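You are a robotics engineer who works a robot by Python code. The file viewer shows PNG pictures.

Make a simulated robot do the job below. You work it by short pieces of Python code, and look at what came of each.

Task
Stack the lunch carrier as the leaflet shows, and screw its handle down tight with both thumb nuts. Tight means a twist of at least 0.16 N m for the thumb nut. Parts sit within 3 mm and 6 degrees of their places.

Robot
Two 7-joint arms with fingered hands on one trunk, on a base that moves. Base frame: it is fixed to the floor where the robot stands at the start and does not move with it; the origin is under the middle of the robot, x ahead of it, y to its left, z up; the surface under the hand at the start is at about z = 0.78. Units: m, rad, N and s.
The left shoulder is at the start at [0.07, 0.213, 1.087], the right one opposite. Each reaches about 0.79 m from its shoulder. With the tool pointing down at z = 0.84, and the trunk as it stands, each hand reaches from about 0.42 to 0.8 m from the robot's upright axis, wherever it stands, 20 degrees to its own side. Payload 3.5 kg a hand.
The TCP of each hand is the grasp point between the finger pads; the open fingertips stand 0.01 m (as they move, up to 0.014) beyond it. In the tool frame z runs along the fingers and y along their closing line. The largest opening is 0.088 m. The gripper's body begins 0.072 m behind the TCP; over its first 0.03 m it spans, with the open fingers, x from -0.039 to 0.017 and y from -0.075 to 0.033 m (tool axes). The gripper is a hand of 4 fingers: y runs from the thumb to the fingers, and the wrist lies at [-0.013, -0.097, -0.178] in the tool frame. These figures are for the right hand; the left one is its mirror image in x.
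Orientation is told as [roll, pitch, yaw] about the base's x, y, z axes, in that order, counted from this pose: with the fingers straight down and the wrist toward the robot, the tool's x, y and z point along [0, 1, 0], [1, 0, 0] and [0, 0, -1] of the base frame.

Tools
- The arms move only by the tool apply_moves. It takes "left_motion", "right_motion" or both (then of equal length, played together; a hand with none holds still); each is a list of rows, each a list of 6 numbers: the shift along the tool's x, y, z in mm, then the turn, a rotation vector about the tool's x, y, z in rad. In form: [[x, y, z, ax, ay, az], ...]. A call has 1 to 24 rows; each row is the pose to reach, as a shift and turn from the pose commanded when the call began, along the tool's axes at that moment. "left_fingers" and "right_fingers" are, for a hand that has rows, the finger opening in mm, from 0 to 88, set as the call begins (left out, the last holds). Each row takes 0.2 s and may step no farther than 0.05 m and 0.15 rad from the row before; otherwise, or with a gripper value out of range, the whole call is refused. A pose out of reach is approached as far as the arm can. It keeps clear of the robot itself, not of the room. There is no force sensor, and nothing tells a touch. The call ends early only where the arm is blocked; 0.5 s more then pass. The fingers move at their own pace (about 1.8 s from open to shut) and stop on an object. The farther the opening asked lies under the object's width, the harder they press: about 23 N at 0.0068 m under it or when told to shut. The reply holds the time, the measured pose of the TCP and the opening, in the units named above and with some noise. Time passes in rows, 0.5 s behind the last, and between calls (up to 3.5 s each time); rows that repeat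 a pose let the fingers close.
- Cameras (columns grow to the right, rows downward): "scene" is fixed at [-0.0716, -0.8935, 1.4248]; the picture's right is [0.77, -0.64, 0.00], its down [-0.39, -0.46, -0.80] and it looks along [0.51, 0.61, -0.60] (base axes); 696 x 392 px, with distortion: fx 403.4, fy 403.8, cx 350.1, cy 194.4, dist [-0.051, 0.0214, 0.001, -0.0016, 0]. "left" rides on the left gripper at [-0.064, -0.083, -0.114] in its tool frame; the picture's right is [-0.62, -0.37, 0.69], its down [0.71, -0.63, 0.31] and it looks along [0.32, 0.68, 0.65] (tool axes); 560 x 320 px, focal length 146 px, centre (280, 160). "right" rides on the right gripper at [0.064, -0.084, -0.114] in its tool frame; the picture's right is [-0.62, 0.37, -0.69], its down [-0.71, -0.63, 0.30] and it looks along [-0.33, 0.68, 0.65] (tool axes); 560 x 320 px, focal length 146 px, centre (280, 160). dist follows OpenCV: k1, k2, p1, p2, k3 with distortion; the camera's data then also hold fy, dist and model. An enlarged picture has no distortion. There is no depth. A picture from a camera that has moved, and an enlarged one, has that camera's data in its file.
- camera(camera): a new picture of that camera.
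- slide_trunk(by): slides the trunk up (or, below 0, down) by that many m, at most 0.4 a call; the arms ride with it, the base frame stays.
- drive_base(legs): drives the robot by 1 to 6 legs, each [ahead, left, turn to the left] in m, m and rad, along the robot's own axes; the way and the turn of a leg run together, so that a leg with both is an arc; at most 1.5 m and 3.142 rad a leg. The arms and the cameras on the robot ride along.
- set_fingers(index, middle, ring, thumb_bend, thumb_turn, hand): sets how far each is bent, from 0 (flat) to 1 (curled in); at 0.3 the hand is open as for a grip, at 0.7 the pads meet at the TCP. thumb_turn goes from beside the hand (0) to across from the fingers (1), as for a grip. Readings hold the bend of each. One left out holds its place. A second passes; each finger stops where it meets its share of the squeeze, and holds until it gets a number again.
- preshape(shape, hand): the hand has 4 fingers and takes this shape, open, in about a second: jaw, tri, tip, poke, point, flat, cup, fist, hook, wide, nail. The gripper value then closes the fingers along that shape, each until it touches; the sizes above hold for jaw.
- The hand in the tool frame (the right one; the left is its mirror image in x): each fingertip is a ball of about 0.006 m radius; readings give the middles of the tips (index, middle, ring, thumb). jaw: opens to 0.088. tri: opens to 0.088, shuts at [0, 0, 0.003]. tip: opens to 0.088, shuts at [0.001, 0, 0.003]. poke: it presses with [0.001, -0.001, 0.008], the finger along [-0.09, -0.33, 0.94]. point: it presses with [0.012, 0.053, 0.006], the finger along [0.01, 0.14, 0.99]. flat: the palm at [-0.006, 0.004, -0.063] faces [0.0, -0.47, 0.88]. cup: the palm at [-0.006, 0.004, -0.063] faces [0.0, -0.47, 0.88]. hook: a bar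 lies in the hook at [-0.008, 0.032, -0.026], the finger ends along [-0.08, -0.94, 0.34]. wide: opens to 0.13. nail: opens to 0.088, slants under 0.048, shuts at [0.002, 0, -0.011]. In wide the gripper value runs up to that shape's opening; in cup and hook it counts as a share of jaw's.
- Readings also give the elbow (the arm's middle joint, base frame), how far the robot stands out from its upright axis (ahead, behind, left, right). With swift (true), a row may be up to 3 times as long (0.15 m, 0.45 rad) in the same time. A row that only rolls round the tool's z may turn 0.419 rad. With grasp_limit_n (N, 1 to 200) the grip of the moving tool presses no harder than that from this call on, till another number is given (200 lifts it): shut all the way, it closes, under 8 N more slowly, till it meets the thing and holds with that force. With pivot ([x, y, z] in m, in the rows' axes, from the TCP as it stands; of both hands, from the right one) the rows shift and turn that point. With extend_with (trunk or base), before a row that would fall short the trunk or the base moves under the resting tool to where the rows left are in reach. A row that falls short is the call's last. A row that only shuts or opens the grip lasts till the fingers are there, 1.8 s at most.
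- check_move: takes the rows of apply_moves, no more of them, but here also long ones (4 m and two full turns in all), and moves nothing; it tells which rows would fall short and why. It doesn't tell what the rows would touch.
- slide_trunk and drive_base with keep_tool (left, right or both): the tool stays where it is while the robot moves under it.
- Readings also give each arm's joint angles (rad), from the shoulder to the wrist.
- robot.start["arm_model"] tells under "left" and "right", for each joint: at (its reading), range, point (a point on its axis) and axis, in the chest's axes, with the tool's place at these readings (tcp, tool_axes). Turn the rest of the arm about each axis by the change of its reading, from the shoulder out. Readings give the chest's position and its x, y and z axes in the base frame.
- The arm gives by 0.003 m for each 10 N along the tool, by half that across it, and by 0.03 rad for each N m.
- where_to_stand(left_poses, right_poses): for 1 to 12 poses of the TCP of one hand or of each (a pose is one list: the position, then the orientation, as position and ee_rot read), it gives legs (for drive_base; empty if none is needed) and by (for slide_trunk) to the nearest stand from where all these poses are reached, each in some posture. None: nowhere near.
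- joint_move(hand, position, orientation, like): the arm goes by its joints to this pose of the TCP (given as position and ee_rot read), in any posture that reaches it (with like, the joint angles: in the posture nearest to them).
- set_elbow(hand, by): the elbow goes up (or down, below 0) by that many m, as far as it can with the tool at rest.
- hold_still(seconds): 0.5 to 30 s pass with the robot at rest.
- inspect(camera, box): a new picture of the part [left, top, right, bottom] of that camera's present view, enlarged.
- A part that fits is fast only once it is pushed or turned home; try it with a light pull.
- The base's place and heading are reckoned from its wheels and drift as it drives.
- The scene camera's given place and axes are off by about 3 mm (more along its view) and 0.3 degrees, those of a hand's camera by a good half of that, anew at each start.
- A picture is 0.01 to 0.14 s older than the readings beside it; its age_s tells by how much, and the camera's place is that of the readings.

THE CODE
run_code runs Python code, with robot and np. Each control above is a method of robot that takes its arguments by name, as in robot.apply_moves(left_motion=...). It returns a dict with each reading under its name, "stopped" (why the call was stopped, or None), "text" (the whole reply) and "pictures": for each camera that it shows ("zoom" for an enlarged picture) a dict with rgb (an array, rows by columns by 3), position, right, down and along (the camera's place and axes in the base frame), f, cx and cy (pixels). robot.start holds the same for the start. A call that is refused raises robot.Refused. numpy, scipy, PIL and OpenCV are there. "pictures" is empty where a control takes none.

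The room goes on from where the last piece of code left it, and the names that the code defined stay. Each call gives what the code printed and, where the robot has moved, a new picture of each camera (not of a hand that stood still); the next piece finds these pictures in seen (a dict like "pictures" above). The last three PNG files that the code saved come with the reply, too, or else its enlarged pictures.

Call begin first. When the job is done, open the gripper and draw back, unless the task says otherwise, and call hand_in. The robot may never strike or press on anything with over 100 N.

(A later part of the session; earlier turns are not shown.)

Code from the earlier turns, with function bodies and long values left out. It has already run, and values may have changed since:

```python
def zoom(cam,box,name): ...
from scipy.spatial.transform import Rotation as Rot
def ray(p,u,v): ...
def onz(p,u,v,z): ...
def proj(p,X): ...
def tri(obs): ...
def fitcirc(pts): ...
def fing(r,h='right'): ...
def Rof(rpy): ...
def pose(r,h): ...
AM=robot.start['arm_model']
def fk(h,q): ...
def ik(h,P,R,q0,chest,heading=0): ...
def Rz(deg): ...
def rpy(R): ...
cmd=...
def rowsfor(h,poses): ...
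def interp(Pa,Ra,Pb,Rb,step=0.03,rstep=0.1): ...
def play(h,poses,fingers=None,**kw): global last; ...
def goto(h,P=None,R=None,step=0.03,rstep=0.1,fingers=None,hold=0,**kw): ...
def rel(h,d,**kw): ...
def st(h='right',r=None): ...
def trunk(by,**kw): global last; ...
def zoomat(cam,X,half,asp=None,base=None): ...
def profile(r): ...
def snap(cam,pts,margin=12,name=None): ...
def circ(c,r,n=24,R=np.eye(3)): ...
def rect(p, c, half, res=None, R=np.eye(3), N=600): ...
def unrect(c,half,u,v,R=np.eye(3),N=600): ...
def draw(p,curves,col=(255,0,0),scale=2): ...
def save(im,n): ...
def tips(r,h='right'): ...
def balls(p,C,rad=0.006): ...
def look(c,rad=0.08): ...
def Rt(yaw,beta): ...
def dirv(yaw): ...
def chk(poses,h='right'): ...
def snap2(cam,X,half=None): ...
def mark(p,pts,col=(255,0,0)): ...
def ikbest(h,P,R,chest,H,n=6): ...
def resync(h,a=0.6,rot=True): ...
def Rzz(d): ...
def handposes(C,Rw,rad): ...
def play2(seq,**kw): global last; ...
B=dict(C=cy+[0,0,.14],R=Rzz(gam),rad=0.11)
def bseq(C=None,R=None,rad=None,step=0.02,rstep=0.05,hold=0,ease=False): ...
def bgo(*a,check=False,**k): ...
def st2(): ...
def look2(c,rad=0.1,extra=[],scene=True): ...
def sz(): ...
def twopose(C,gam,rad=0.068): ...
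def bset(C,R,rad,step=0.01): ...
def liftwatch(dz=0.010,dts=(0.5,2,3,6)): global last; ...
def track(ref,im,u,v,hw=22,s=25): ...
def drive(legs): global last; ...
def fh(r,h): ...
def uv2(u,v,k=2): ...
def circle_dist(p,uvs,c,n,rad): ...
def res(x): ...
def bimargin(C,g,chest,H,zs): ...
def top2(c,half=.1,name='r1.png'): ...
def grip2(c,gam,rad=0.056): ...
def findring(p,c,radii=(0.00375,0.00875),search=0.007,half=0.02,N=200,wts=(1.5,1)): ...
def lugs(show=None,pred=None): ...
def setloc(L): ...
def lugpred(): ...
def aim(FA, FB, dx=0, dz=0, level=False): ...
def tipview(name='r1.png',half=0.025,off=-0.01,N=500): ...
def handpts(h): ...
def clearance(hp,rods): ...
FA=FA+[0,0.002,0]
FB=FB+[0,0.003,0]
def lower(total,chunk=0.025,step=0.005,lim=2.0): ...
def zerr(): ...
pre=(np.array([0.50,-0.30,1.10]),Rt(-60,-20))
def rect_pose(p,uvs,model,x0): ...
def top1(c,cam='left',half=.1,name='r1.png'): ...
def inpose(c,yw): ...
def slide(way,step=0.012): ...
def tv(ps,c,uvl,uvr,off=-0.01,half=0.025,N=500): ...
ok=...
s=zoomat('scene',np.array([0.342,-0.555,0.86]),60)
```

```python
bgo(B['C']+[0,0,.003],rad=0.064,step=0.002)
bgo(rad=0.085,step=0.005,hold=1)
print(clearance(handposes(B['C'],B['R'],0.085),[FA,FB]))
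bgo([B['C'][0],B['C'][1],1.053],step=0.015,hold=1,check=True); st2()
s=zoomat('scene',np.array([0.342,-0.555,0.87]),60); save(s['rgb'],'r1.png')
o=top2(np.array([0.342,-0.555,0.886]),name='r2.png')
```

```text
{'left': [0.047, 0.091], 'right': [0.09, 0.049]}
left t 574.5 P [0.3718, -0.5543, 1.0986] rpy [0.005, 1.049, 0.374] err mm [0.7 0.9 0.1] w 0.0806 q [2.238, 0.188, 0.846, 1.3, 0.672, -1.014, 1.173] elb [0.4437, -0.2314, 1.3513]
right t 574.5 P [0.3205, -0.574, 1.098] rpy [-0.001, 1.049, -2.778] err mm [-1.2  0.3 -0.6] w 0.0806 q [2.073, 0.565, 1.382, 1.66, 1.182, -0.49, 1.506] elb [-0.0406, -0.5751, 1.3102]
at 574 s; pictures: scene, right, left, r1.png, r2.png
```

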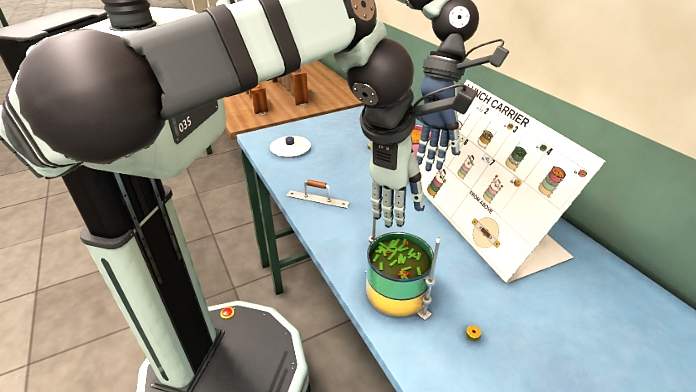

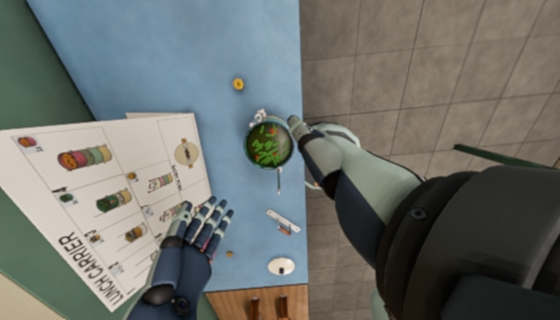

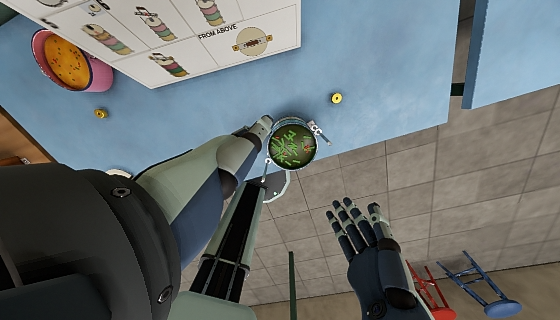

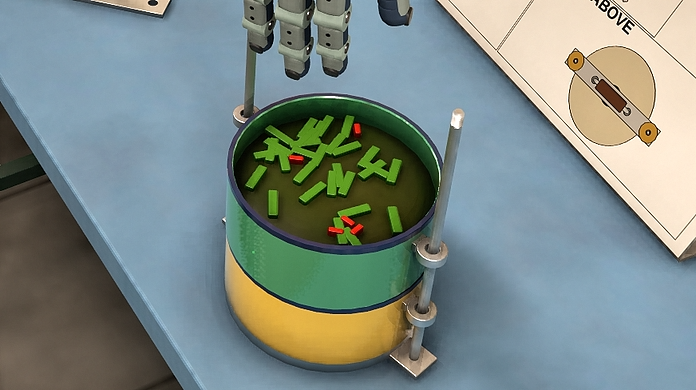

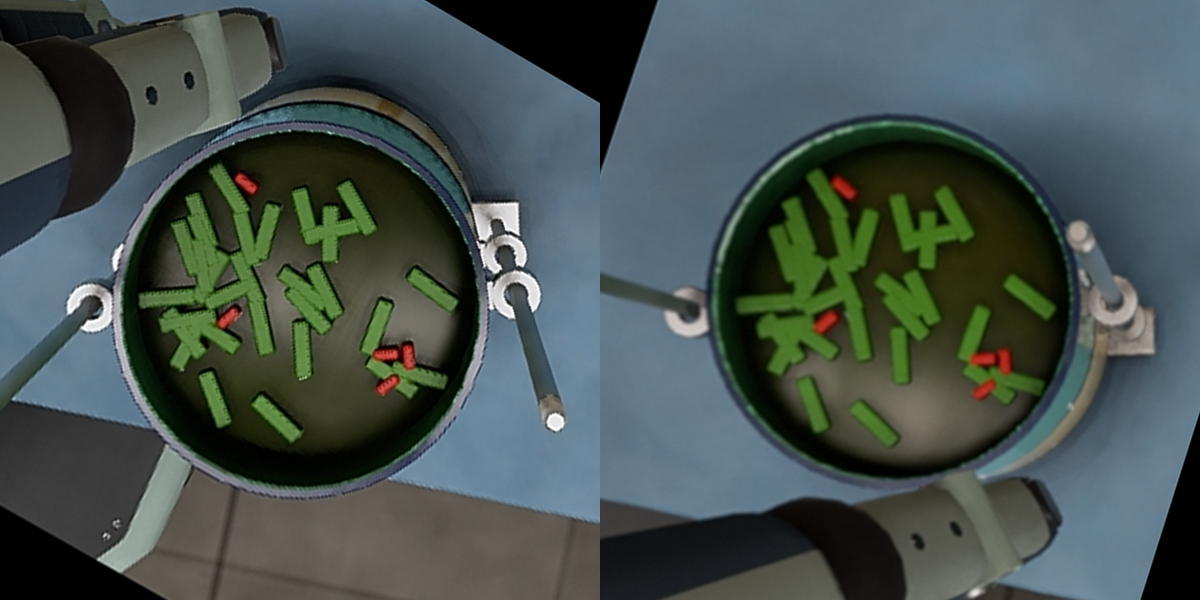

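```python
goto('left',[0.48,-0.36,1.10],Rt(21,-60)); 
goto('left',*pre); st('left')
last=robot.preshape(shape='wide',hand='left'); fing(last,'left')
cp=np.array([0.7745,-0.181,0.8335])
P,R=inpose(cp,-50)
print(chk([(P+[-0.06,0.03,0.2],R),(P+[0,0,0.10],R),(P,R)],'left'))
goto('left',P+[-0.06,0.03,0.2],R,fingers=70); fing(last,'left')
goto('left',P+[0,0,0.10],R,hold=3); st('left'); fing(last,'left')
p=top1(cp)
```

```text
left t 580.8 P [0.5012, -0.3009, 1.0982] rpy [-0.003, 0.349, -1.044] err mm [ 1.2 -0.9 -1.8] w 0.0806 q [2.971, 0.571, 0.321, 2.149, 0.717, -0.508, -0.438] elb [0.4385, -0.0236, 1.4297]
wide 0.108 [0.13, 0.14, 0.11, 0.01, 0.78] [[-0.0053, 0.0705, -0.0119], [0.0089, 0.0715, -0.0107], [0.0235, 0.0725, -0.0141], [-0.0094, -0.0626, -0.0066]]
left hand would fall short: row 1 (row 1: joint 1, 5 at its end (1 is at the shoulder); short by 0.082 m and 0.122 rad; another posture of the arm reaches the last pose; with extend_with the robot looks for a place from which the rows are in reach)
!! None 0.08688269576718237 time: 583.8
left_position: [0.6422, -0.2025, 1.0533]
left_ee_rot: [0.004, 0.119, -0.935]
left_width: 0.0705
left_shape: wide
left_bend: [0.38, 0.38, 0.38, 0.38, 0.98]
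left_fingertips: [[-0.0054, 0.0404, 0.0034], [0.0092, 0.041, 0.0026], [0.023, 0.041, -0.0004], [0.0006, -0.0416, 0.0033]]
left_joint angles: [2.986, 1.499, 0.597, 1.993, 1.468, -0.007, -1.103]
left_elbow: [0.5251, 0.0963, 1.222]
left hand out of reach, approached as far as the arm can: row 7 (row 7: joint 1, 5 at its end (1 is at the shoulder); short by 0.029 m and 0.035 rad)
right_position: [0.3216, -0.5739, 1.0989]
right_ee_rot: [-0.001, 1.049, -2.778]
right_width: 0.0806
right_shape: flat
right_bend: [0.0, 0.0, 0.0, 0.7, 0.0]
right_fingertips: [[0.0088, 0.0806, -0.0211], [-0.0096, 0.0897, -0.0157], [-0.0265, 0.0816, -0.0192], [0.034, 0.0476, -0.0399]]
right_joint angles: [2.073, 0.562, 1.381, 1.655, 1.182, -0.492, 1.503]
right_elbow: [-0.0392, -0.5728, 1.31]
left joints allow a turn about the tool's z of: [3.491, -4.363]
trunk travel left (down, up): [-0.749, 0.091]
robot x, y, heading: [0.0565, -0.1237, -0.942]
stands out: [0.585, 0.265, 0.571, 0.414]
chest position: [0.0607, -0.1261, 1.1842]
chest axes: [[0.5897, -0.8076, -0.0028], [0.8076, 0.5897, -0.0005], [0.002, -0.002, 1.0]]
Traceback (most recent call last):
  File "code99", line 7, in <module>
    goto('left',P+[-0.06,0.03,0.2],R,fingers=70); fing(last,'left')
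    ~~~~^^^^^^^^^^^^^^^^^^^^^^^^^^^^^^^^^^^^^^^^
  File "code11", line 43, in goto
    return play(h,interp(*cmd[h],P,R,step,rstep)+[(P,R)]*hold,fingers,**kw)
  File "code11", line 38, in play
    print('!!',last['stopped'],e,last['text']); cmd[h]=[P,R]; raise RuntimeError('move fell short')
                                                              ^^^^^^^^^^^^^^^^^^^^^^^^^^^^^^^^^^^^^
RuntimeError: move fell short
at 584 s; pictures: scene, left
```

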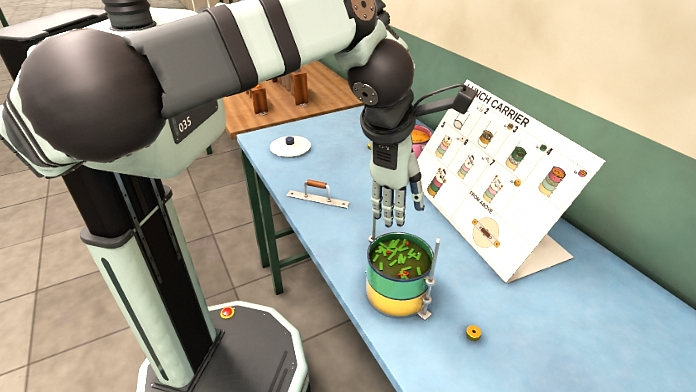

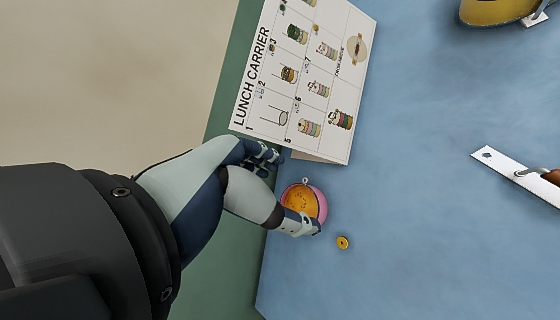

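```python
for yw in (-50,-35,-20,-5,10):
    P,R=inpose(cp,yw)
    print(yw,chk([(np.array([0.60,-0.22,0.96]),Rz(-35)),(P+[0,0,0.10],R),(P,R)],'left'))
```

```text
-50 every row is in reach
-35 every row is in reach
-20 every row is in reach
-5 every row is in reach
10 every row is in reach
at 584 s; pictures: scene
```

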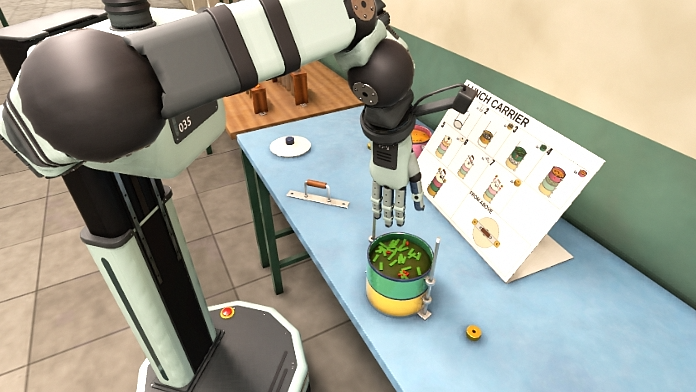

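```python
def sgo(h,poses,step=0.03,rstep=0.1,**kw):
    t=chk(poses,h)
    if not t.startswith('every'): print(t); raise RuntimeError('no reach')
    for P,R in poses: goto(h,P,R,step=step,rstep=rstep,**kw)
    st(h)
P,R=inpose(cp,-35)
sgo('left',[(np.array([0.60,-0.20,0.96]),Rz(-35)),(P+[0,0,0.10],R)]); goto('left',hold=1); fing(last,'left')
p=top1(cp)
p2=snap('left',circ(np.array([0.70,-0.19,0.78]),.16),margin=3)
save(rect(p2,np.array([0.70,-0.19,0.78]),.16,N=800),'r2.png')
```

```text
left hand would fall short: row 1 (row 1: joint 1, 5 at its end (1 is at the shoulder); short by 0.091 m and 0.297 rad; another posture of the arm reaches the last pose; with extend_with the robot looks for a place from which the rows are in reach)
Traceback (most recent call last):
  File "code101", line 7, in <module>
    sgo('left',[(np.array([0.60,-0.20,0.96]),Rz(-35)),(P+[0,0,0.10],R)]); goto('left',hold=1); fing(last,'left')
    ~~~^^^^^^^^^^^^^^^^^^^^^^^^^^^^^^^^^^^^^^^^^^^^^^^^^^^^^^^^^^^^^^^^^
  File "code101", line 3, in sgo
    if not t.startswith('every'): print(t); raise RuntimeError('no reach')
                                            ^^^^^^^^^^^^^^^^^^^^^^^^^^^^^^
RuntimeError: no reach
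at 584 s; pictures: scene
```

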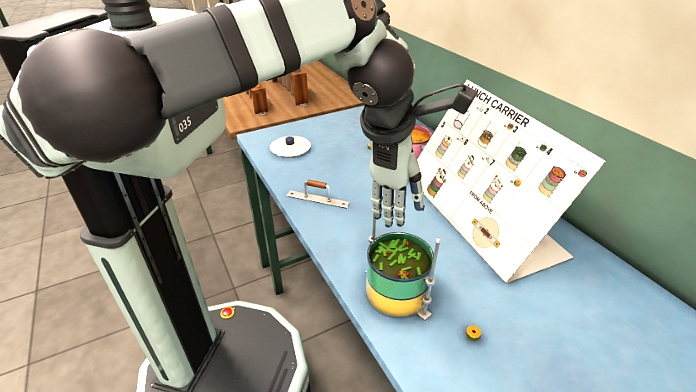

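```python
P,R=inpose(cp,-35)
cands={'a':[(np.array([0.55,-0.28,1.0]),Rz(-50)),(np.array([0.55,-0.28,0.94]),Rz(-40)),(np.array([0.65,-0.19,0.94]),Rz(-35)),(P+[0,0,0.10],R),(P,R)],
'b':[pre,(np.array([0.52,-0.30,0.95]),Rz(-50)),(np.array([0.65,-0.19,0.94]),Rz(-35)),(P+[0,0,0.10],R),(P,R)],
'c':[(np.array([0.60,-0.22,0.96]),Rz(-35)),(P+[0,0,0.10],R),(P,R)]}
for k,v in cands.items(): print(k,chk(v,'left'))
print(AM['left']['range'])
ch=np.array([0.0607, -0.1261, 1.1842])
for yw in (-50,-35,-20):
    P,R=inpose(cp,yw); print(yw,ikbest('left',P,R,ch,-0.942),ikbest('left',P+[0,0,.1],R,ch,-0.942))
```

```text
a every row is in reach
b every row is in reach
c every row is in reach
[[-1.15192, 2.96706], [-0.40143, 2.56563], [-2.56563, 2.56563], [0.03491, 2.51327], [-1.46608, 1.46608], [-2.00713, 2.00713], [-3.00197, 3.00197]]
-50 (array([ 1.9889,  1.3873,  0.5298,  1.432 ,  0.316 , -0.0495, -1.3796]), np.float64(2.1491994999743573e-06), np.float64(0.9781538669565331)) (array([ 2.2942,  0.5964, -0.754 ,  1.5437, -0.6742, -0.0642, -0.5281]), np.float64(3.527703841443112e-06), np.float64(0.6728437148626916))
-35 (array([ 1.9392,  0.5412, -0.6329,  1.4926, -0.5741,  0.2477, -0.197 ]), np.float64(9.89713413245939e-07), np.float64(0.8919447458212689)) (array([ 2.1729,  0.3895, -0.8743,  1.6283, -0.7006,  0.1323, -0.1499]), np.float64(1.8916426223174741e-06), np.float64(0.7654870874944502))
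-20 (array([ 1.9834,  0.498 , -0.5408,  1.5684, -0.297 ,  0.2812,  0.0559]), np.float64(1.2918315066144026e-06), np.float64(0.8994647725180005)) (array([ 2.431 ,  0.5911, -0.507 ,  1.7204, -0.0547,  0.1035, -0.1697]), np.float64(1.411402885405384e-06), np.float64(0.536086677502305))
at 584 s; pictures: scene
```

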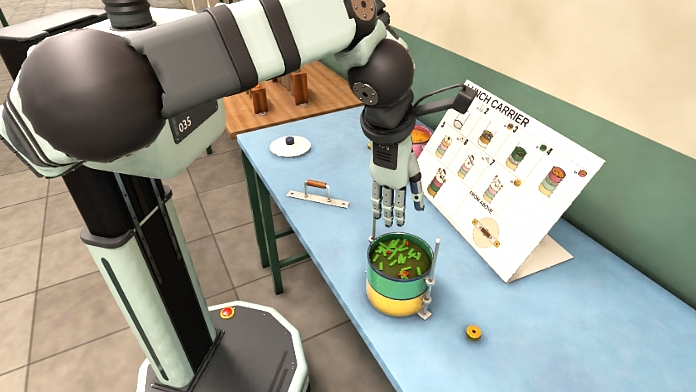

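```python
for w in cands['a'][:3]: sgo('left',[w])
P,R=inpose(cp,-35)
sgo('left',[(P+[0,0,0.10],R)]); goto('left',hold=1); fing(last,'left')
p=top1(cp)
p2=snap('left',circ(np.array([0.70,-0.19,0.78]),.16),margin=3)
save(rect(p2,np.array([0.70,-0.19,0.78]),.16,N=800),'r2.png')
```

```text
left t 585.7 P [0.5502, -0.2823, 1.0004] rpy [0.0, -0.005, -0.87] err mm [ 0.2 -2.3  0.4] w 0.0701 q [2.552, 1.267, 0.726, 2.396, 1.164, 0.33, -0.485] elb [0.541, 0.0465, 1.2643]
left t 586.6 P [0.5495, -0.2807, 0.9406] rpy [0.0, -0.005, -0.691] err mm [-0.5 -0.7  0.6] w 0.0701 q [2.34, 1.126, 0.641, 2.395, 1.068, 0.585, -0.229] elb [0.5503, 0.0007, 1.2667]
left t 588.1 P [0.6501, -0.1922, 0.9394] rpy [-0.001, 0.0, -0.609] err mm [ 0.1 -2.2 -0.6] w 0.0701 q [2.566, 1.765, 0.7, 2.143, 1.25, 0.511, -0.927] elb [0.5082, 0.12, 1.1438]
left t 589.7 P [0.772, -0.1842, 0.9313] rpy [-0.001, 0.0, -0.609] err mm [ 0.1  0.5 -0.9] w 0.0701 q [2.489, 1.511, 0.525, 1.613, 0.838, 0.209, -1.213] elb [0.5346, 0.0875, 1.1979]
wide 0.0701 [0.38, 0.38, 0.38, 0.38, 0.98] [[-0.0054, 0.0404, 0.0034], [0.0092, 0.041, 0.0026], [0.023, 0.041, -0.0004], [0.0006, -0.0416, 0.0033]]
at 591 s; pictures: scene, left, r1.png, r2.png
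```

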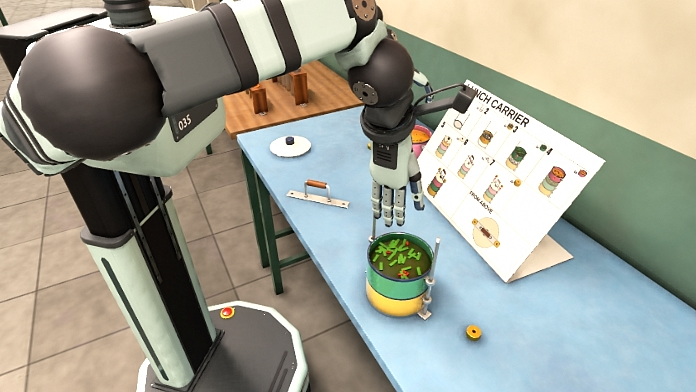

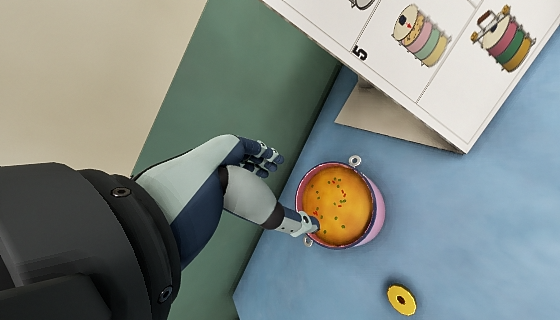

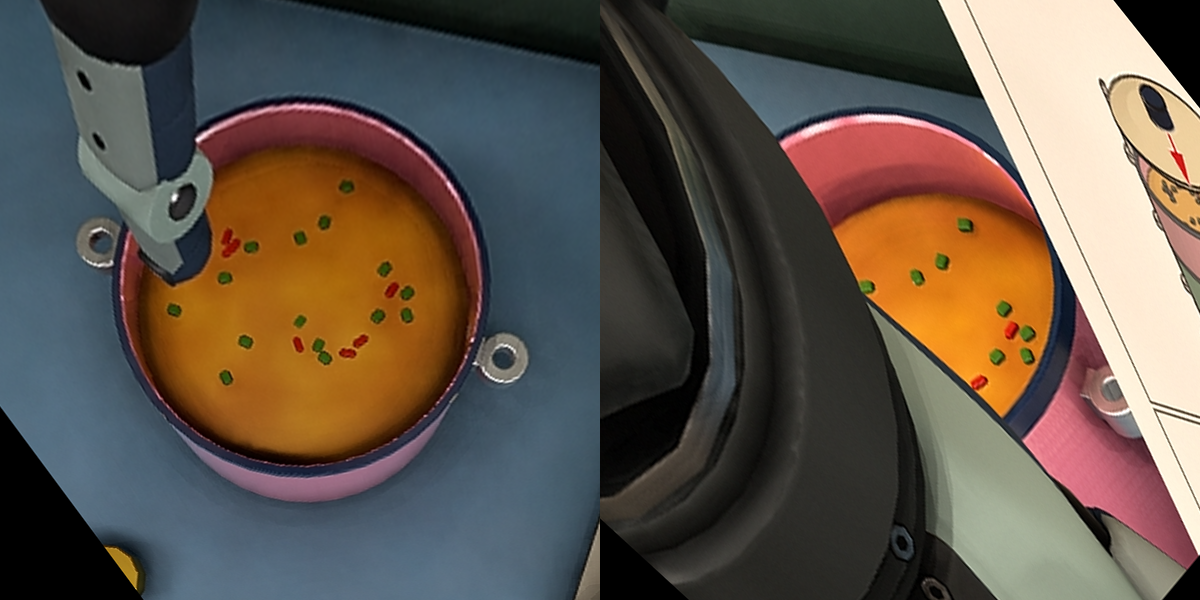

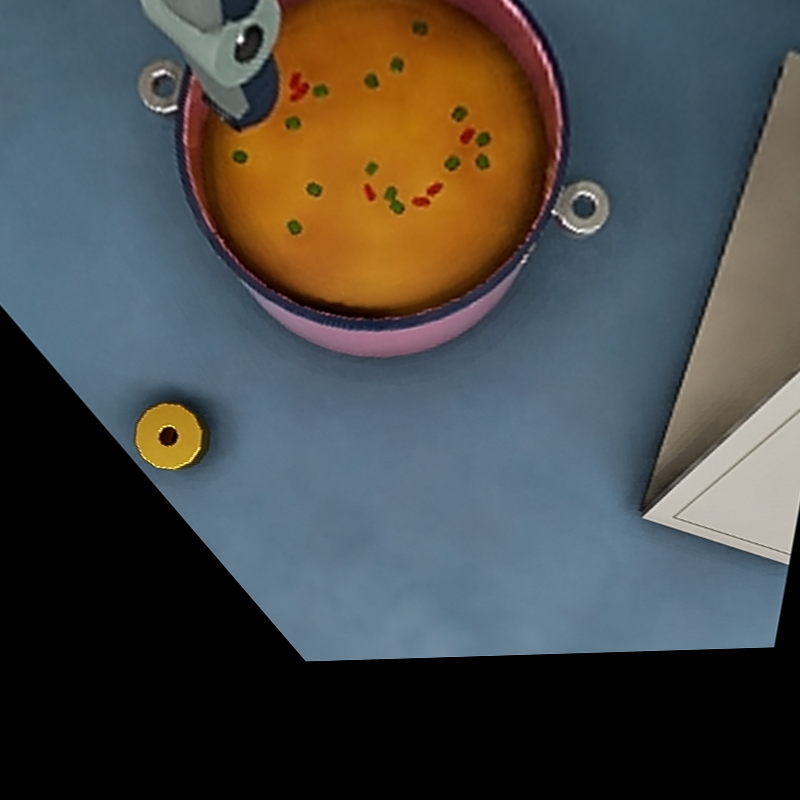

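```python
cp=np.array([0.7785,-0.181,0.8335])
way=[((0.70,-0.192),-35),((0.62,-0.195),-30),((0.56,-0.23),-22),((0.535,-0.30),-14),((0.503,-0.422),-5)]
P,R=inpose(cp,-35)
print(chk([(P,R)]+[inpose(*w) for w in way],'left'))
goto('left',P+[0,0,.025],R,step=0.015); resync('left',0.5,rot=False) if False else None
goto('left',P,R,step=0.005,hold=1); st('left')
goto('left',fingers=96,hold=5); st('left'); fing(last,'left')
p=top1(cp)
```

```text
every row is in reach
left t 593.8 P [0.7764, -0.1848, 0.8329] rpy [-0.001, 0.0, -0.609] err mm [ 0.5 -0.1  0.7] w 0.0701 q [2.091, 1.339, 0.407, 1.506, 0.349, 0.157, -1.087] elb [0.5489, 0.0457, 1.2013]
left t 596.1 P [0.7772, -0.1848, 0.8335] rpy [-0.001, -0.004, -0.604] err mm [ 1.3 -0.1  1.3] w 0.0949 q [2.093, 1.34, 0.407, 1.508, 0.347, 0.161, -1.089] elb [0.5493, 0.0473, 1.1993]
wide 0.0949 [0.29, 0.27, 0.29, 0.37, 0.98] [[-0.0053, 0.0529, 0.0003], [0.0096, 0.0543, 0.0008], [0.023, 0.0516, -0.0015], [-0.0005, -0.051, 0.0012]]
at 596 s; pictures: scene, left, r1.png
```

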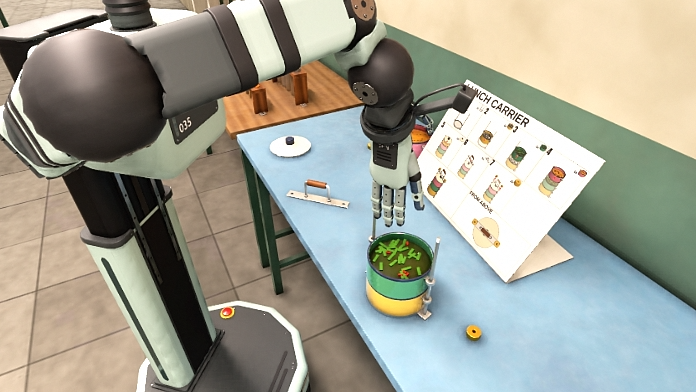

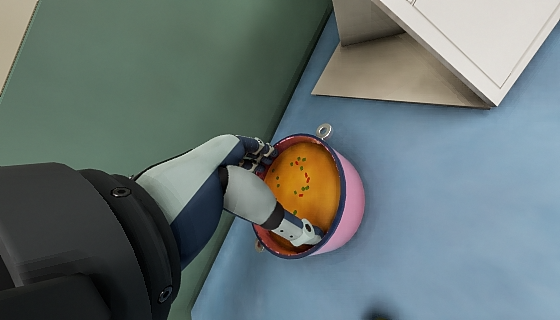

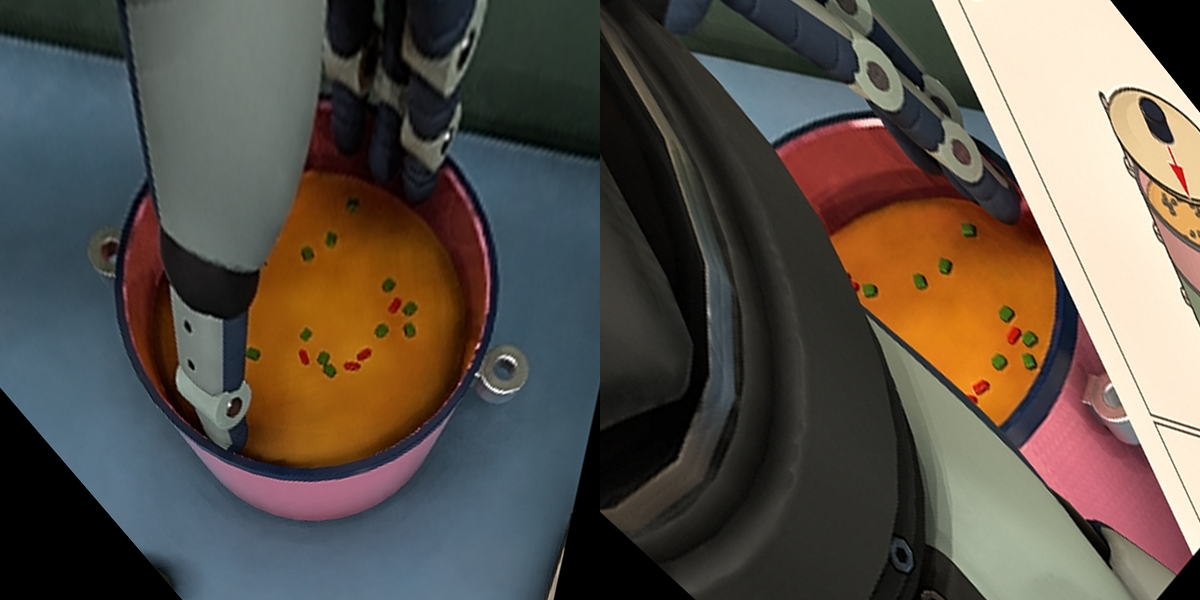

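```python
slide([((0.775,-0.1815),-35),((0.77,-0.183),-35)],step=0.002)
slide([((0.70,-0.192),-35)],step=0.006)
p=top1(np.array([0.70,-0.192,0.8335]),half=.13)
```

```text
left t 598.0 P [0.7681, -0.1875, 0.8336] rpy [-0.001, -0.009, -0.607] err mm [ 0.7 -0.8  1.4] w 0.1059 q [2.11, 1.358, 0.401, 1.552, 0.356, 0.201, -1.093] elb [0.5498, 0.0536, 1.1962]
wide 0.1059 [0.29, 0.27, 0.29, 0.33, 1.0] [[-0.0053, 0.0529, 0.0003], [0.0096, 0.0543, 0.0008], [0.023, 0.0516, -0.0015], [-0.0011, -0.051, -0.0004]]
left t 601.3 P [0.6983, -0.1984, 0.8336] rpy [0.0, -0.003, -0.607] err mm [ 0.9 -2.7  1.4] w 0.1038 q [2.243, 1.506, 0.389, 1.845, 0.492, 0.442, -1.105] elb [0.5341, 0.0839, 1.1826]
wide 0.1038 [0.29, 0.27, 0.27, 0.34, 1.0] [[-0.0053, 0.0529, 0.0003], [0.0096, 0.0543, 0.0008], [0.0232, 0.0539, -0.0017], [0.0012, -0.0496, -0.0001]]
at 601 s; pictures: scene, left, r1.png
```

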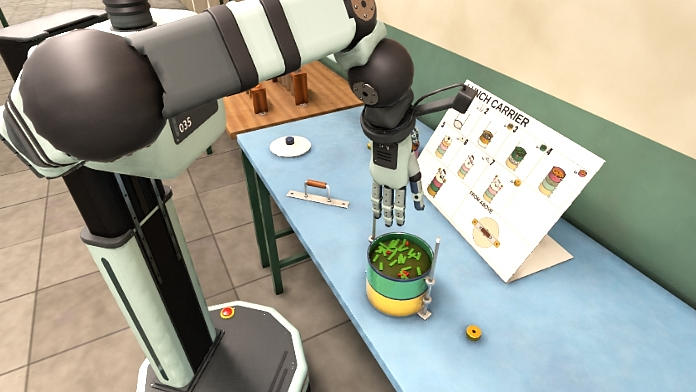

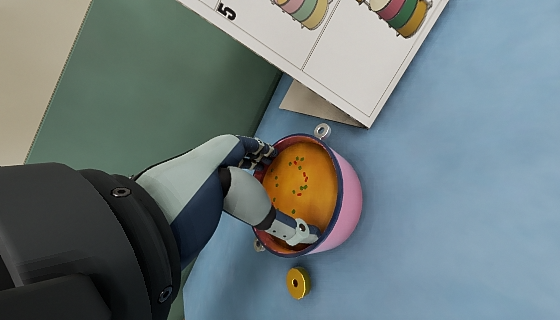

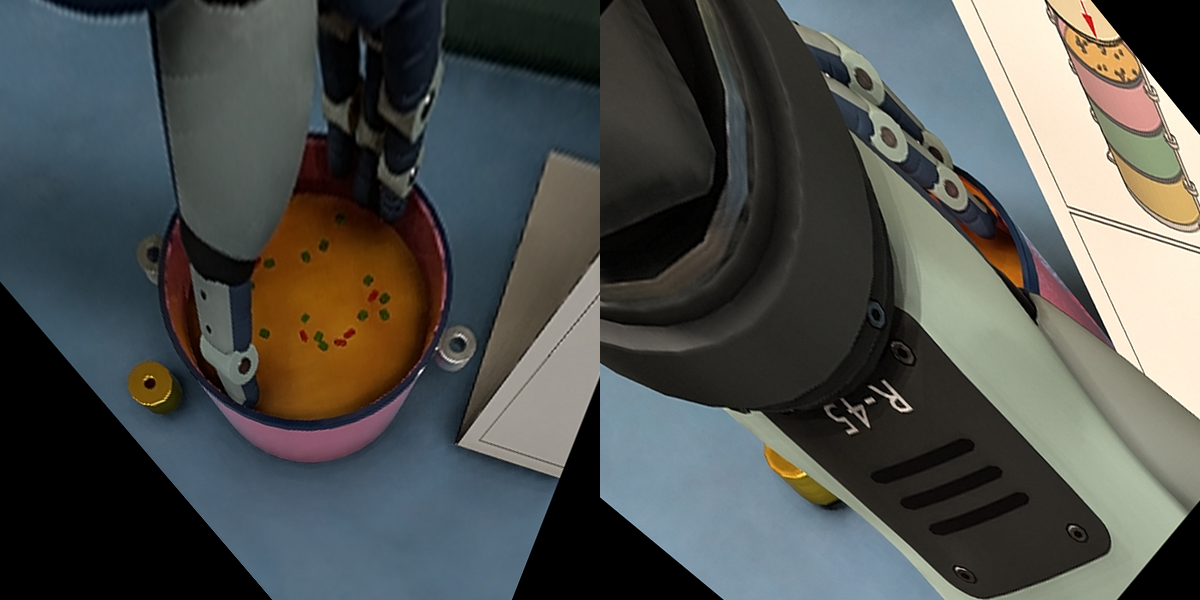

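```python
slide([((0.68,-0.189),-35),((0.62,-0.189),-32)],step=0.006)
slide([((0.56,-0.225),-23),((0.535,-0.30),-14),((0.503,-0.422),-4)],step=0.007)
p=top1(np.array([0.505,-0.42,0.8335]))
```

```text
left t 605.0 P [0.6199, -0.1945, 0.8335] rpy [0.003, -0.01, -0.553] err mm [ 2.3 -1.7  1.3] w 0.104 q [2.257, 1.648, 0.398, 2.149, 0.604, 0.745, -1.014] elb [0.5179, 0.1117, 1.1612]
wide 0.104 [0.29, 0.27, 0.27, 0.1, 1.0] [[-0.0053, 0.0529, 0.0003], [0.0096, 0.0543, 0.0008], [0.0232, 0.0539, -0.0017], [0.0013, -0.0502, -0.0013]]
left t 614.6 P [0.5029, -0.4291, 0.833] rpy [-0.002, -0.008, -0.064] err mm [ 0.2 -2.6  0.8] w 0.102 q [1.808, 0.101, 0.724, 1.669, 1.225, 0.276, 0.871] elb [0.4524, -0.2835, 1.2314]
wide 0.102 [0.29, 0.27, 0.26, 0.11, 1.0] [[-0.0054, 0.0519, 0.0015], [0.0096, 0.0543, 0.0008], [0.0231, 0.0551, -0.0033], [0.0, -0.0499, 0.0]]
at 615 s; pictures: scene, left, r1.png
```

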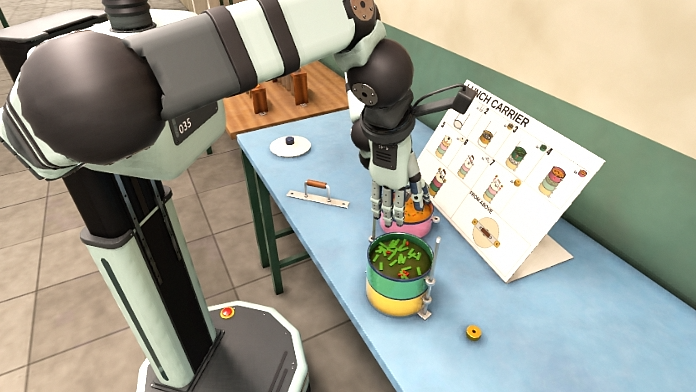

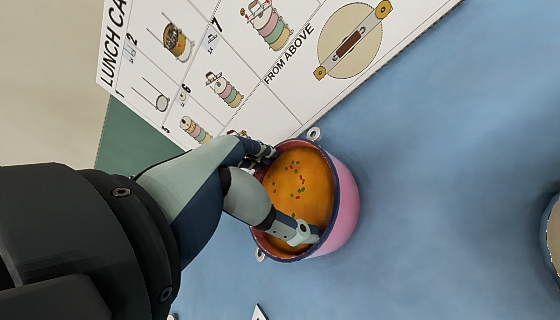

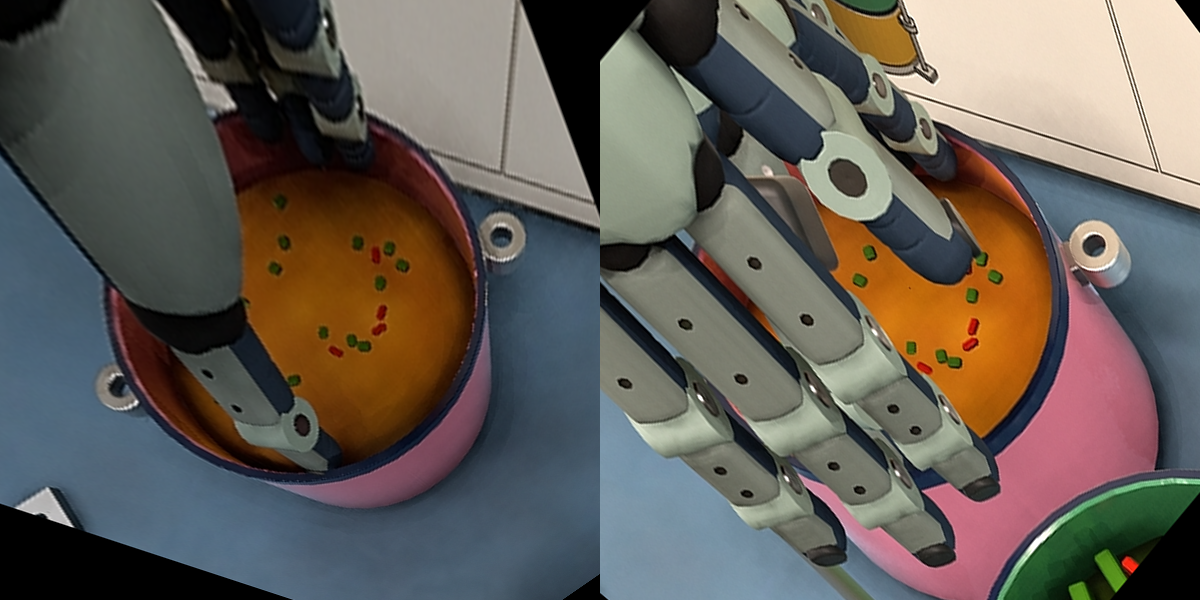

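```python
slide([((0.503,-0.421),-10)],step=0.004)
goto('left',fingers=66,hold=6); fing(last,'left')
goto('left',cmd['left'][0]+[0,0,0.012],step=0.002); fing(last,'left')
goto('left',cmd['left'][0]+[0,0,0.03],step=0.006)
goto('left',cmd['left'][0]+[0,0,0.08],step=0.025);  fing(last,'left')
c=np.array([0.505,-0.42,0.8335])
p=top1(c)
```

```text
left t 616.1 P [0.5021, -0.428, 0.8334] rpy [0.002, -0.008, -0.169] err mm [-0.1 -2.6  1.2] w 0.1024 q [1.831, 0.129, 0.702, 1.73, 1.169, 0.342, 0.794] elb [0.4595, -0.2777, 1.2375]
wide 0.1024 [0.29, 0.27, 0.27, 0.35, 1.0] [[-0.0058, 0.0523, 0.0012], [0.0096, 0.0543, 0.0008], [0.023, 0.0542, -0.0025], [-0.0028, -0.0499, -0.0004]]
wide 0.1057 [0.29, 0.27, 0.28, 0.1, 1.0] [[-0.0046, 0.0543, -0.0012], [0.0096, 0.0543, 0.0008], [0.0232, 0.0545, -0.0012], [-0.001, -0.051, -0.0013]]
wide 0.0968 [0.28, 0.27, 0.27, 0.14, 0.98] [[-0.0041, 0.0527, -0.0008], [0.0096, 0.0543, 0.0008], [0.0228, 0.055, -0.0022], [-0.0006, -0.054, -0.0011]]
wide 0.0971 [0.28, 0.27, 0.27, 0.15, 0.98] [[-0.0041, 0.0527, -0.0008], [0.0096, 0.0543, 0.0008], [0.023, 0.0542, -0.0018], [-0.0006, -0.054, -0.0011]]
at 630 s; pictures: scene, left, r1.png
```

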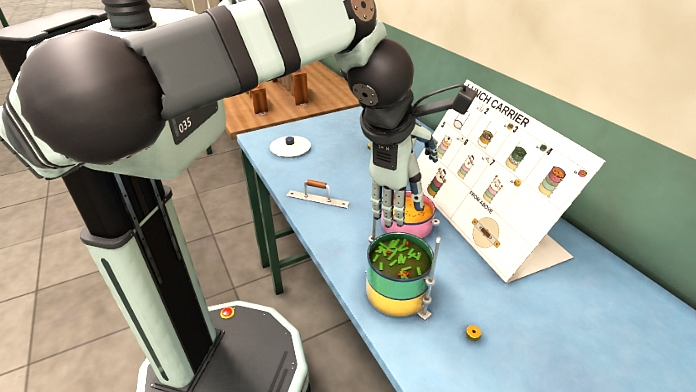

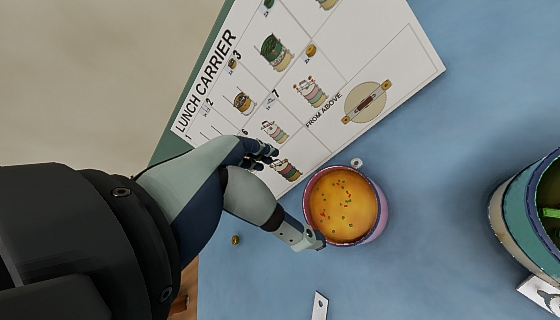

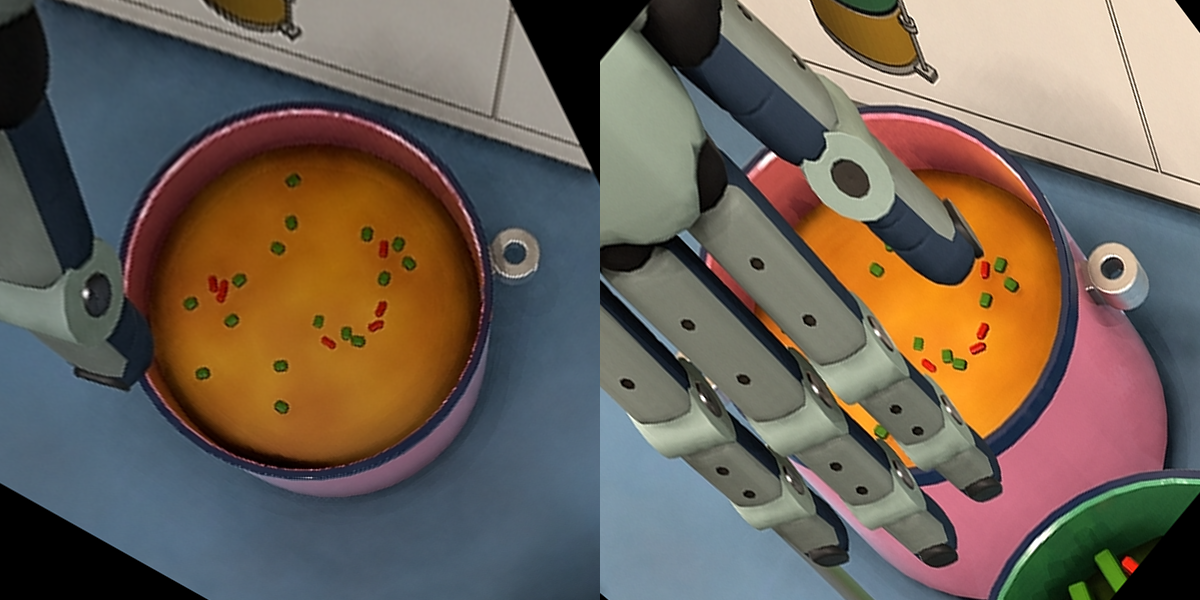

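```python
c=np.array([0.5075,-0.4215,0.8335]); gam=34
tp=handposes(c+[0,0,.22],Rzz(gam),0.10)
sgo('left',[(np.array([0.50,-0.38,0.98]),Rz(-36))])
sgo('left',[pre])
last=robot.preshape(shape='flat',hand='left')
sgo('left',[(np.array([0.48,-0.36,1.10]),Rt(21,-60)),tp['left']])
sgo('right',[tp['right']])
B.update(C=c+[0,0,.22],R=Rzz(gam),rad=0.10)
bgo(c+[0,0,.07],rad=.088,check=True); st2(); fing(last,'left')
o=top2(c)
```

```text
left t 634.2 P [0.5029, -0.3816, 0.9794] rpy [0.006, -0.006, -0.625] err mm [ 2.9 -1.6 -0.6] w 0.0971 q [2.361, 0.487, 0.696, 2.243, 1.025, 0.332, 0.302] elb [0.4914, -0.1508, 1.3617]
left t 636.5 P [0.5, -0.3021, 1.0992] rpy [-0.002, 0.35, -1.046] err mm [ 0.  -2.1 -0.8] w 0.0971 q [2.782, 0.805, 0.689, 2.124, 1.108, -0.436, -0.517] elb [0.4912, -0.0161, 1.3825]
left t 643.0 P [0.5493, -0.4071, 1.0995] rpy [-0.004, 1.046, 0.593] err mm [ 2.2 -1.1  0.4] w 0.0807 q [2.335, 0.705, 0.803, 1.412, 1.15, -0.915, 0.695] elb [0.5218, -0.1011, 1.3381]
right t 645.6 P [0.4795, -0.4518, 1.1008] rpy [0.004, 1.048, -2.549] err mm [1.2 0.6 1.7] w 0.0806 q [2.059, -0.051, 1.337, 1.157, 1.072, -0.641, 1.466] elb [0.1162, -0.4915, 1.3166]
left t 647.8 P [0.541, -0.4143, 0.9494] rpy [-0.004, 1.047, 0.591] err mm [ 3.9 -1.6  0.3] w 0.0807 q [2.005, 0.78, 0.834, 1.52, 0.862, -0.623, 0.796] elb [0.5538, -0.11, 1.2668]
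right t 647.8 P [0.4894, -0.4454, 0.9491] rpy [0.006, 1.048, -2.549] err mm [1.1 0.3 0. ] w 0.0806 q [1.765, -0.073, 1.229, 1.199, 0.883, -0.375, 1.464] elb [0.1369, -0.5123, 1.2344]
flat 0.0807 [0.0, 0.0, 0.0, 0.7, 0.0] [[-0.0098, 0.0812, -0.0216], [0.0092, 0.0891, -0.0162], [0.0275, 0.082, -0.0208], [-0.0343, 0.0479, -0.039]]
at 648 s; pictures: scene, right, left, r1.png
```

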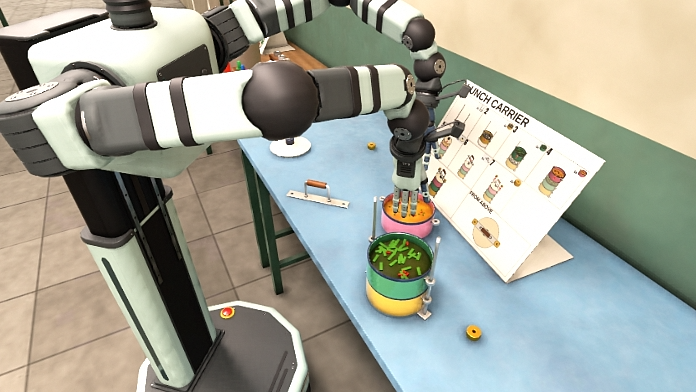

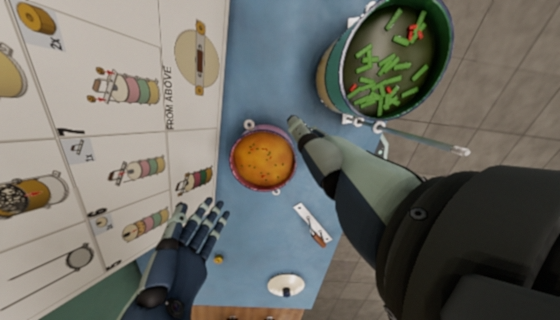

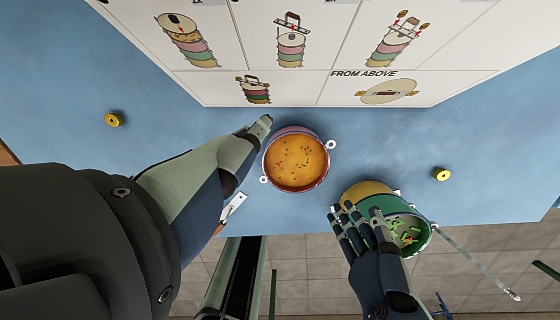

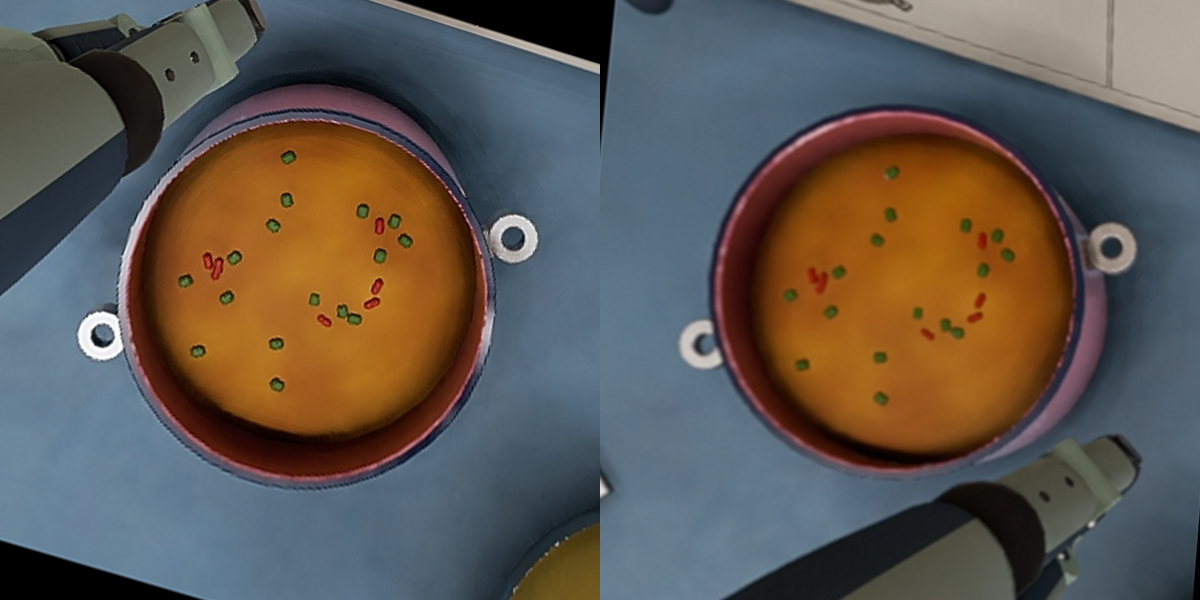

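```python
c=np.array([0.5088,-0.4222,0.8335]); gam=33.4
grip2(c,gam)
B['L']=[np.array([0,0,-0.006])+dirv(70)*0.072,np.array([0,0,-0.006])-dirv(70)*0.072]
L=lugs(); setloc(L); print(B['L'])
bgo(B['C']+[0,0,.01],step=0.003,hold=8); L=lugs(show='r2.png'); setloc(L); print(B['L'])
s=zoomat('scene',c,45); save(s['rgb'],'r1.png')
```

```text
left t 653.9 P [0.5157, -0.4276, 0.8786] rpy [-0.001, 1.026, 0.588] err mm [ 3.9  3.8 -0.5] w 0.0 q [1.819, 0.723, 0.876, 1.503, 0.764, -0.487, 0.834] elb [0.5529, -0.1406, 1.2256]
right t 653.9 P [0.5124, -0.4324, 0.8788] rpy [0.002, 1.027, -2.564] err mm [-3.6 -3.8 -0.3] w 0.0002 q [1.62, -0.241, 1.119, 0.953, 0.812, -0.38, 1.424] elb [0.1698, -0.4782, 1.1831]
left t 655.4 P [0.5158, -0.4291, 0.8896] rpy [0.002, 1.027, 0.59] err mm [ 4.   2.3 -1.5] w 0.0803 q [1.848, 0.73, 0.876, 1.518, 0.785, -0.497, 0.84] elb [0.5544, -0.135, 1.2323]
right t 655.4 P [0.512, -0.434, 0.8889] rpy [-0.001, 1.023, -2.561] err mm [-4.  -5.4 -2.2] w 0.0803 q [1.646, -0.23, 1.131, 0.974, 0.829, -0.389, 1.429] elb [0.1702, -0.4802, 1.1947]
[58.1 59.8 59. ] [58.9 60.8 58.1]
t 655.4 A [ 0.4915 -0.3536  0.8414] B [ 0.5261 -0.4932  0.8329] len 0.1442 yaw 13.91 A-B dz 8.5
[array([ 0.0234,  0.0668, -0.0041]), array([-0.0246, -0.0689, -0.0126])]
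t 658.3 A [ 0.4922 -0.3544  0.8534] B [ 0.5275 -0.4921  0.8434] len 0.1425 yaw 14.39 A-B dz 10.0
[array([ 0.0234,  0.0657, -0.0021]), array([-0.0229, -0.0687, -0.0121])]
at 658 s; pictures: scene, right, left, r2.png, r1.png
```

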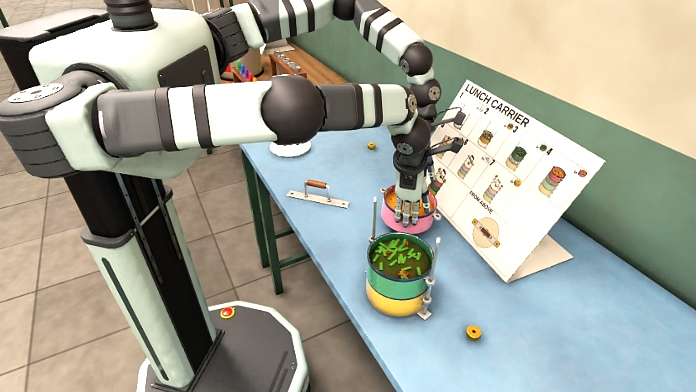

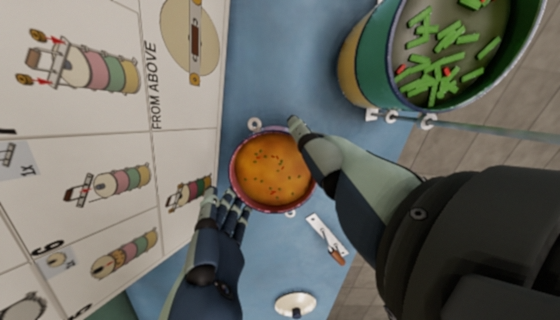

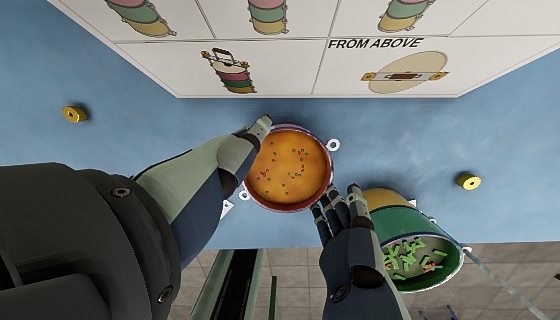

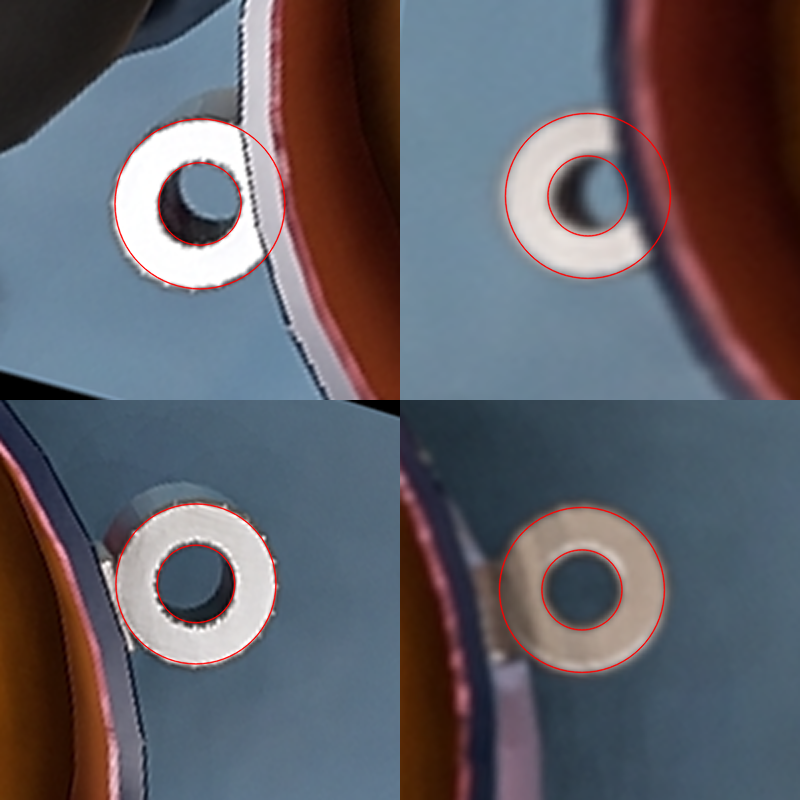

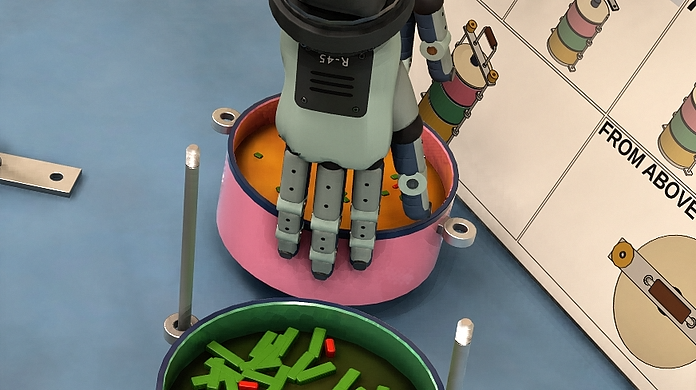

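```python
Rn=Rot.from_rotvec(-np.radians(3.0)*dirv(gam)).as_matrix()@B['R']
bgo(B['C']+[0,0,.02],Rn,step=0.004,hold=2); L=lugs(); setloc(L); print(B['L'])
bgo(B['C']+[-0.01,0,.08],step=0.008,hold=2); L=lugs(); setloc(L); print(B['L'])
bgo([0.49,-0.425,1.06],step=0.008,hold=2,check=True); L=lugs(); setloc(L); print(B['L']); st2()
```

```text
t 660.2 A [ 0.4949 -0.3557  0.8725] B [ 0.5282 -0.4927  0.8691] len 0.1410 yaw 13.67 A-B dz 3.4
[array([0.025 , 0.0632, 0.0003]), array([-0.0226, -0.0691, -0.01  ])]
t 663.1 A [ 0.4856 -0.3552  0.9527] B [ 0.5169 -0.4927  0.9481] len 0.1411 yaw 12.84 A-B dz 4.6
[array([0.0258, 0.0633, 0.0005]), array([-0.0237, -0.0683, -0.011 ])]
t 666.9 A [ 0.4748 -0.3577  1.0548] B [ 0.5075 -0.4959  1.0513] len 0.1421 yaw 13.32 A-B dz 3.5
[array([ 0.0243,  0.0648, -0.0018]), array([-0.0244, -0.0683, -0.0123])]
left t 666.9 P [0.4965, -0.4298, 1.1041] rpy [-0.099, 1.013, 0.511] err mm [ 4.8  2.3 -1.9] w 0.0 q [2.327, 0.726, 0.977, 1.618, 1.124, -0.75, 0.929] elb [0.5236, -0.0966, 1.339]
right t 666.9 P [0.4906, -0.4351, 1.1052] rpy [0.094, 1.012, -2.484] err mm [-5.3 -5.7 -0.8] w 0.0805 q [2.077, -0.127, 1.375, 1.114, 1.131, -0.588, 1.478] elb [0.133, -0.4749, 1.3214]
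at 667 s; pictures: scene, right, left, 1111_zoom.png, 1115_zoom.png, 1117_zoom.png
```

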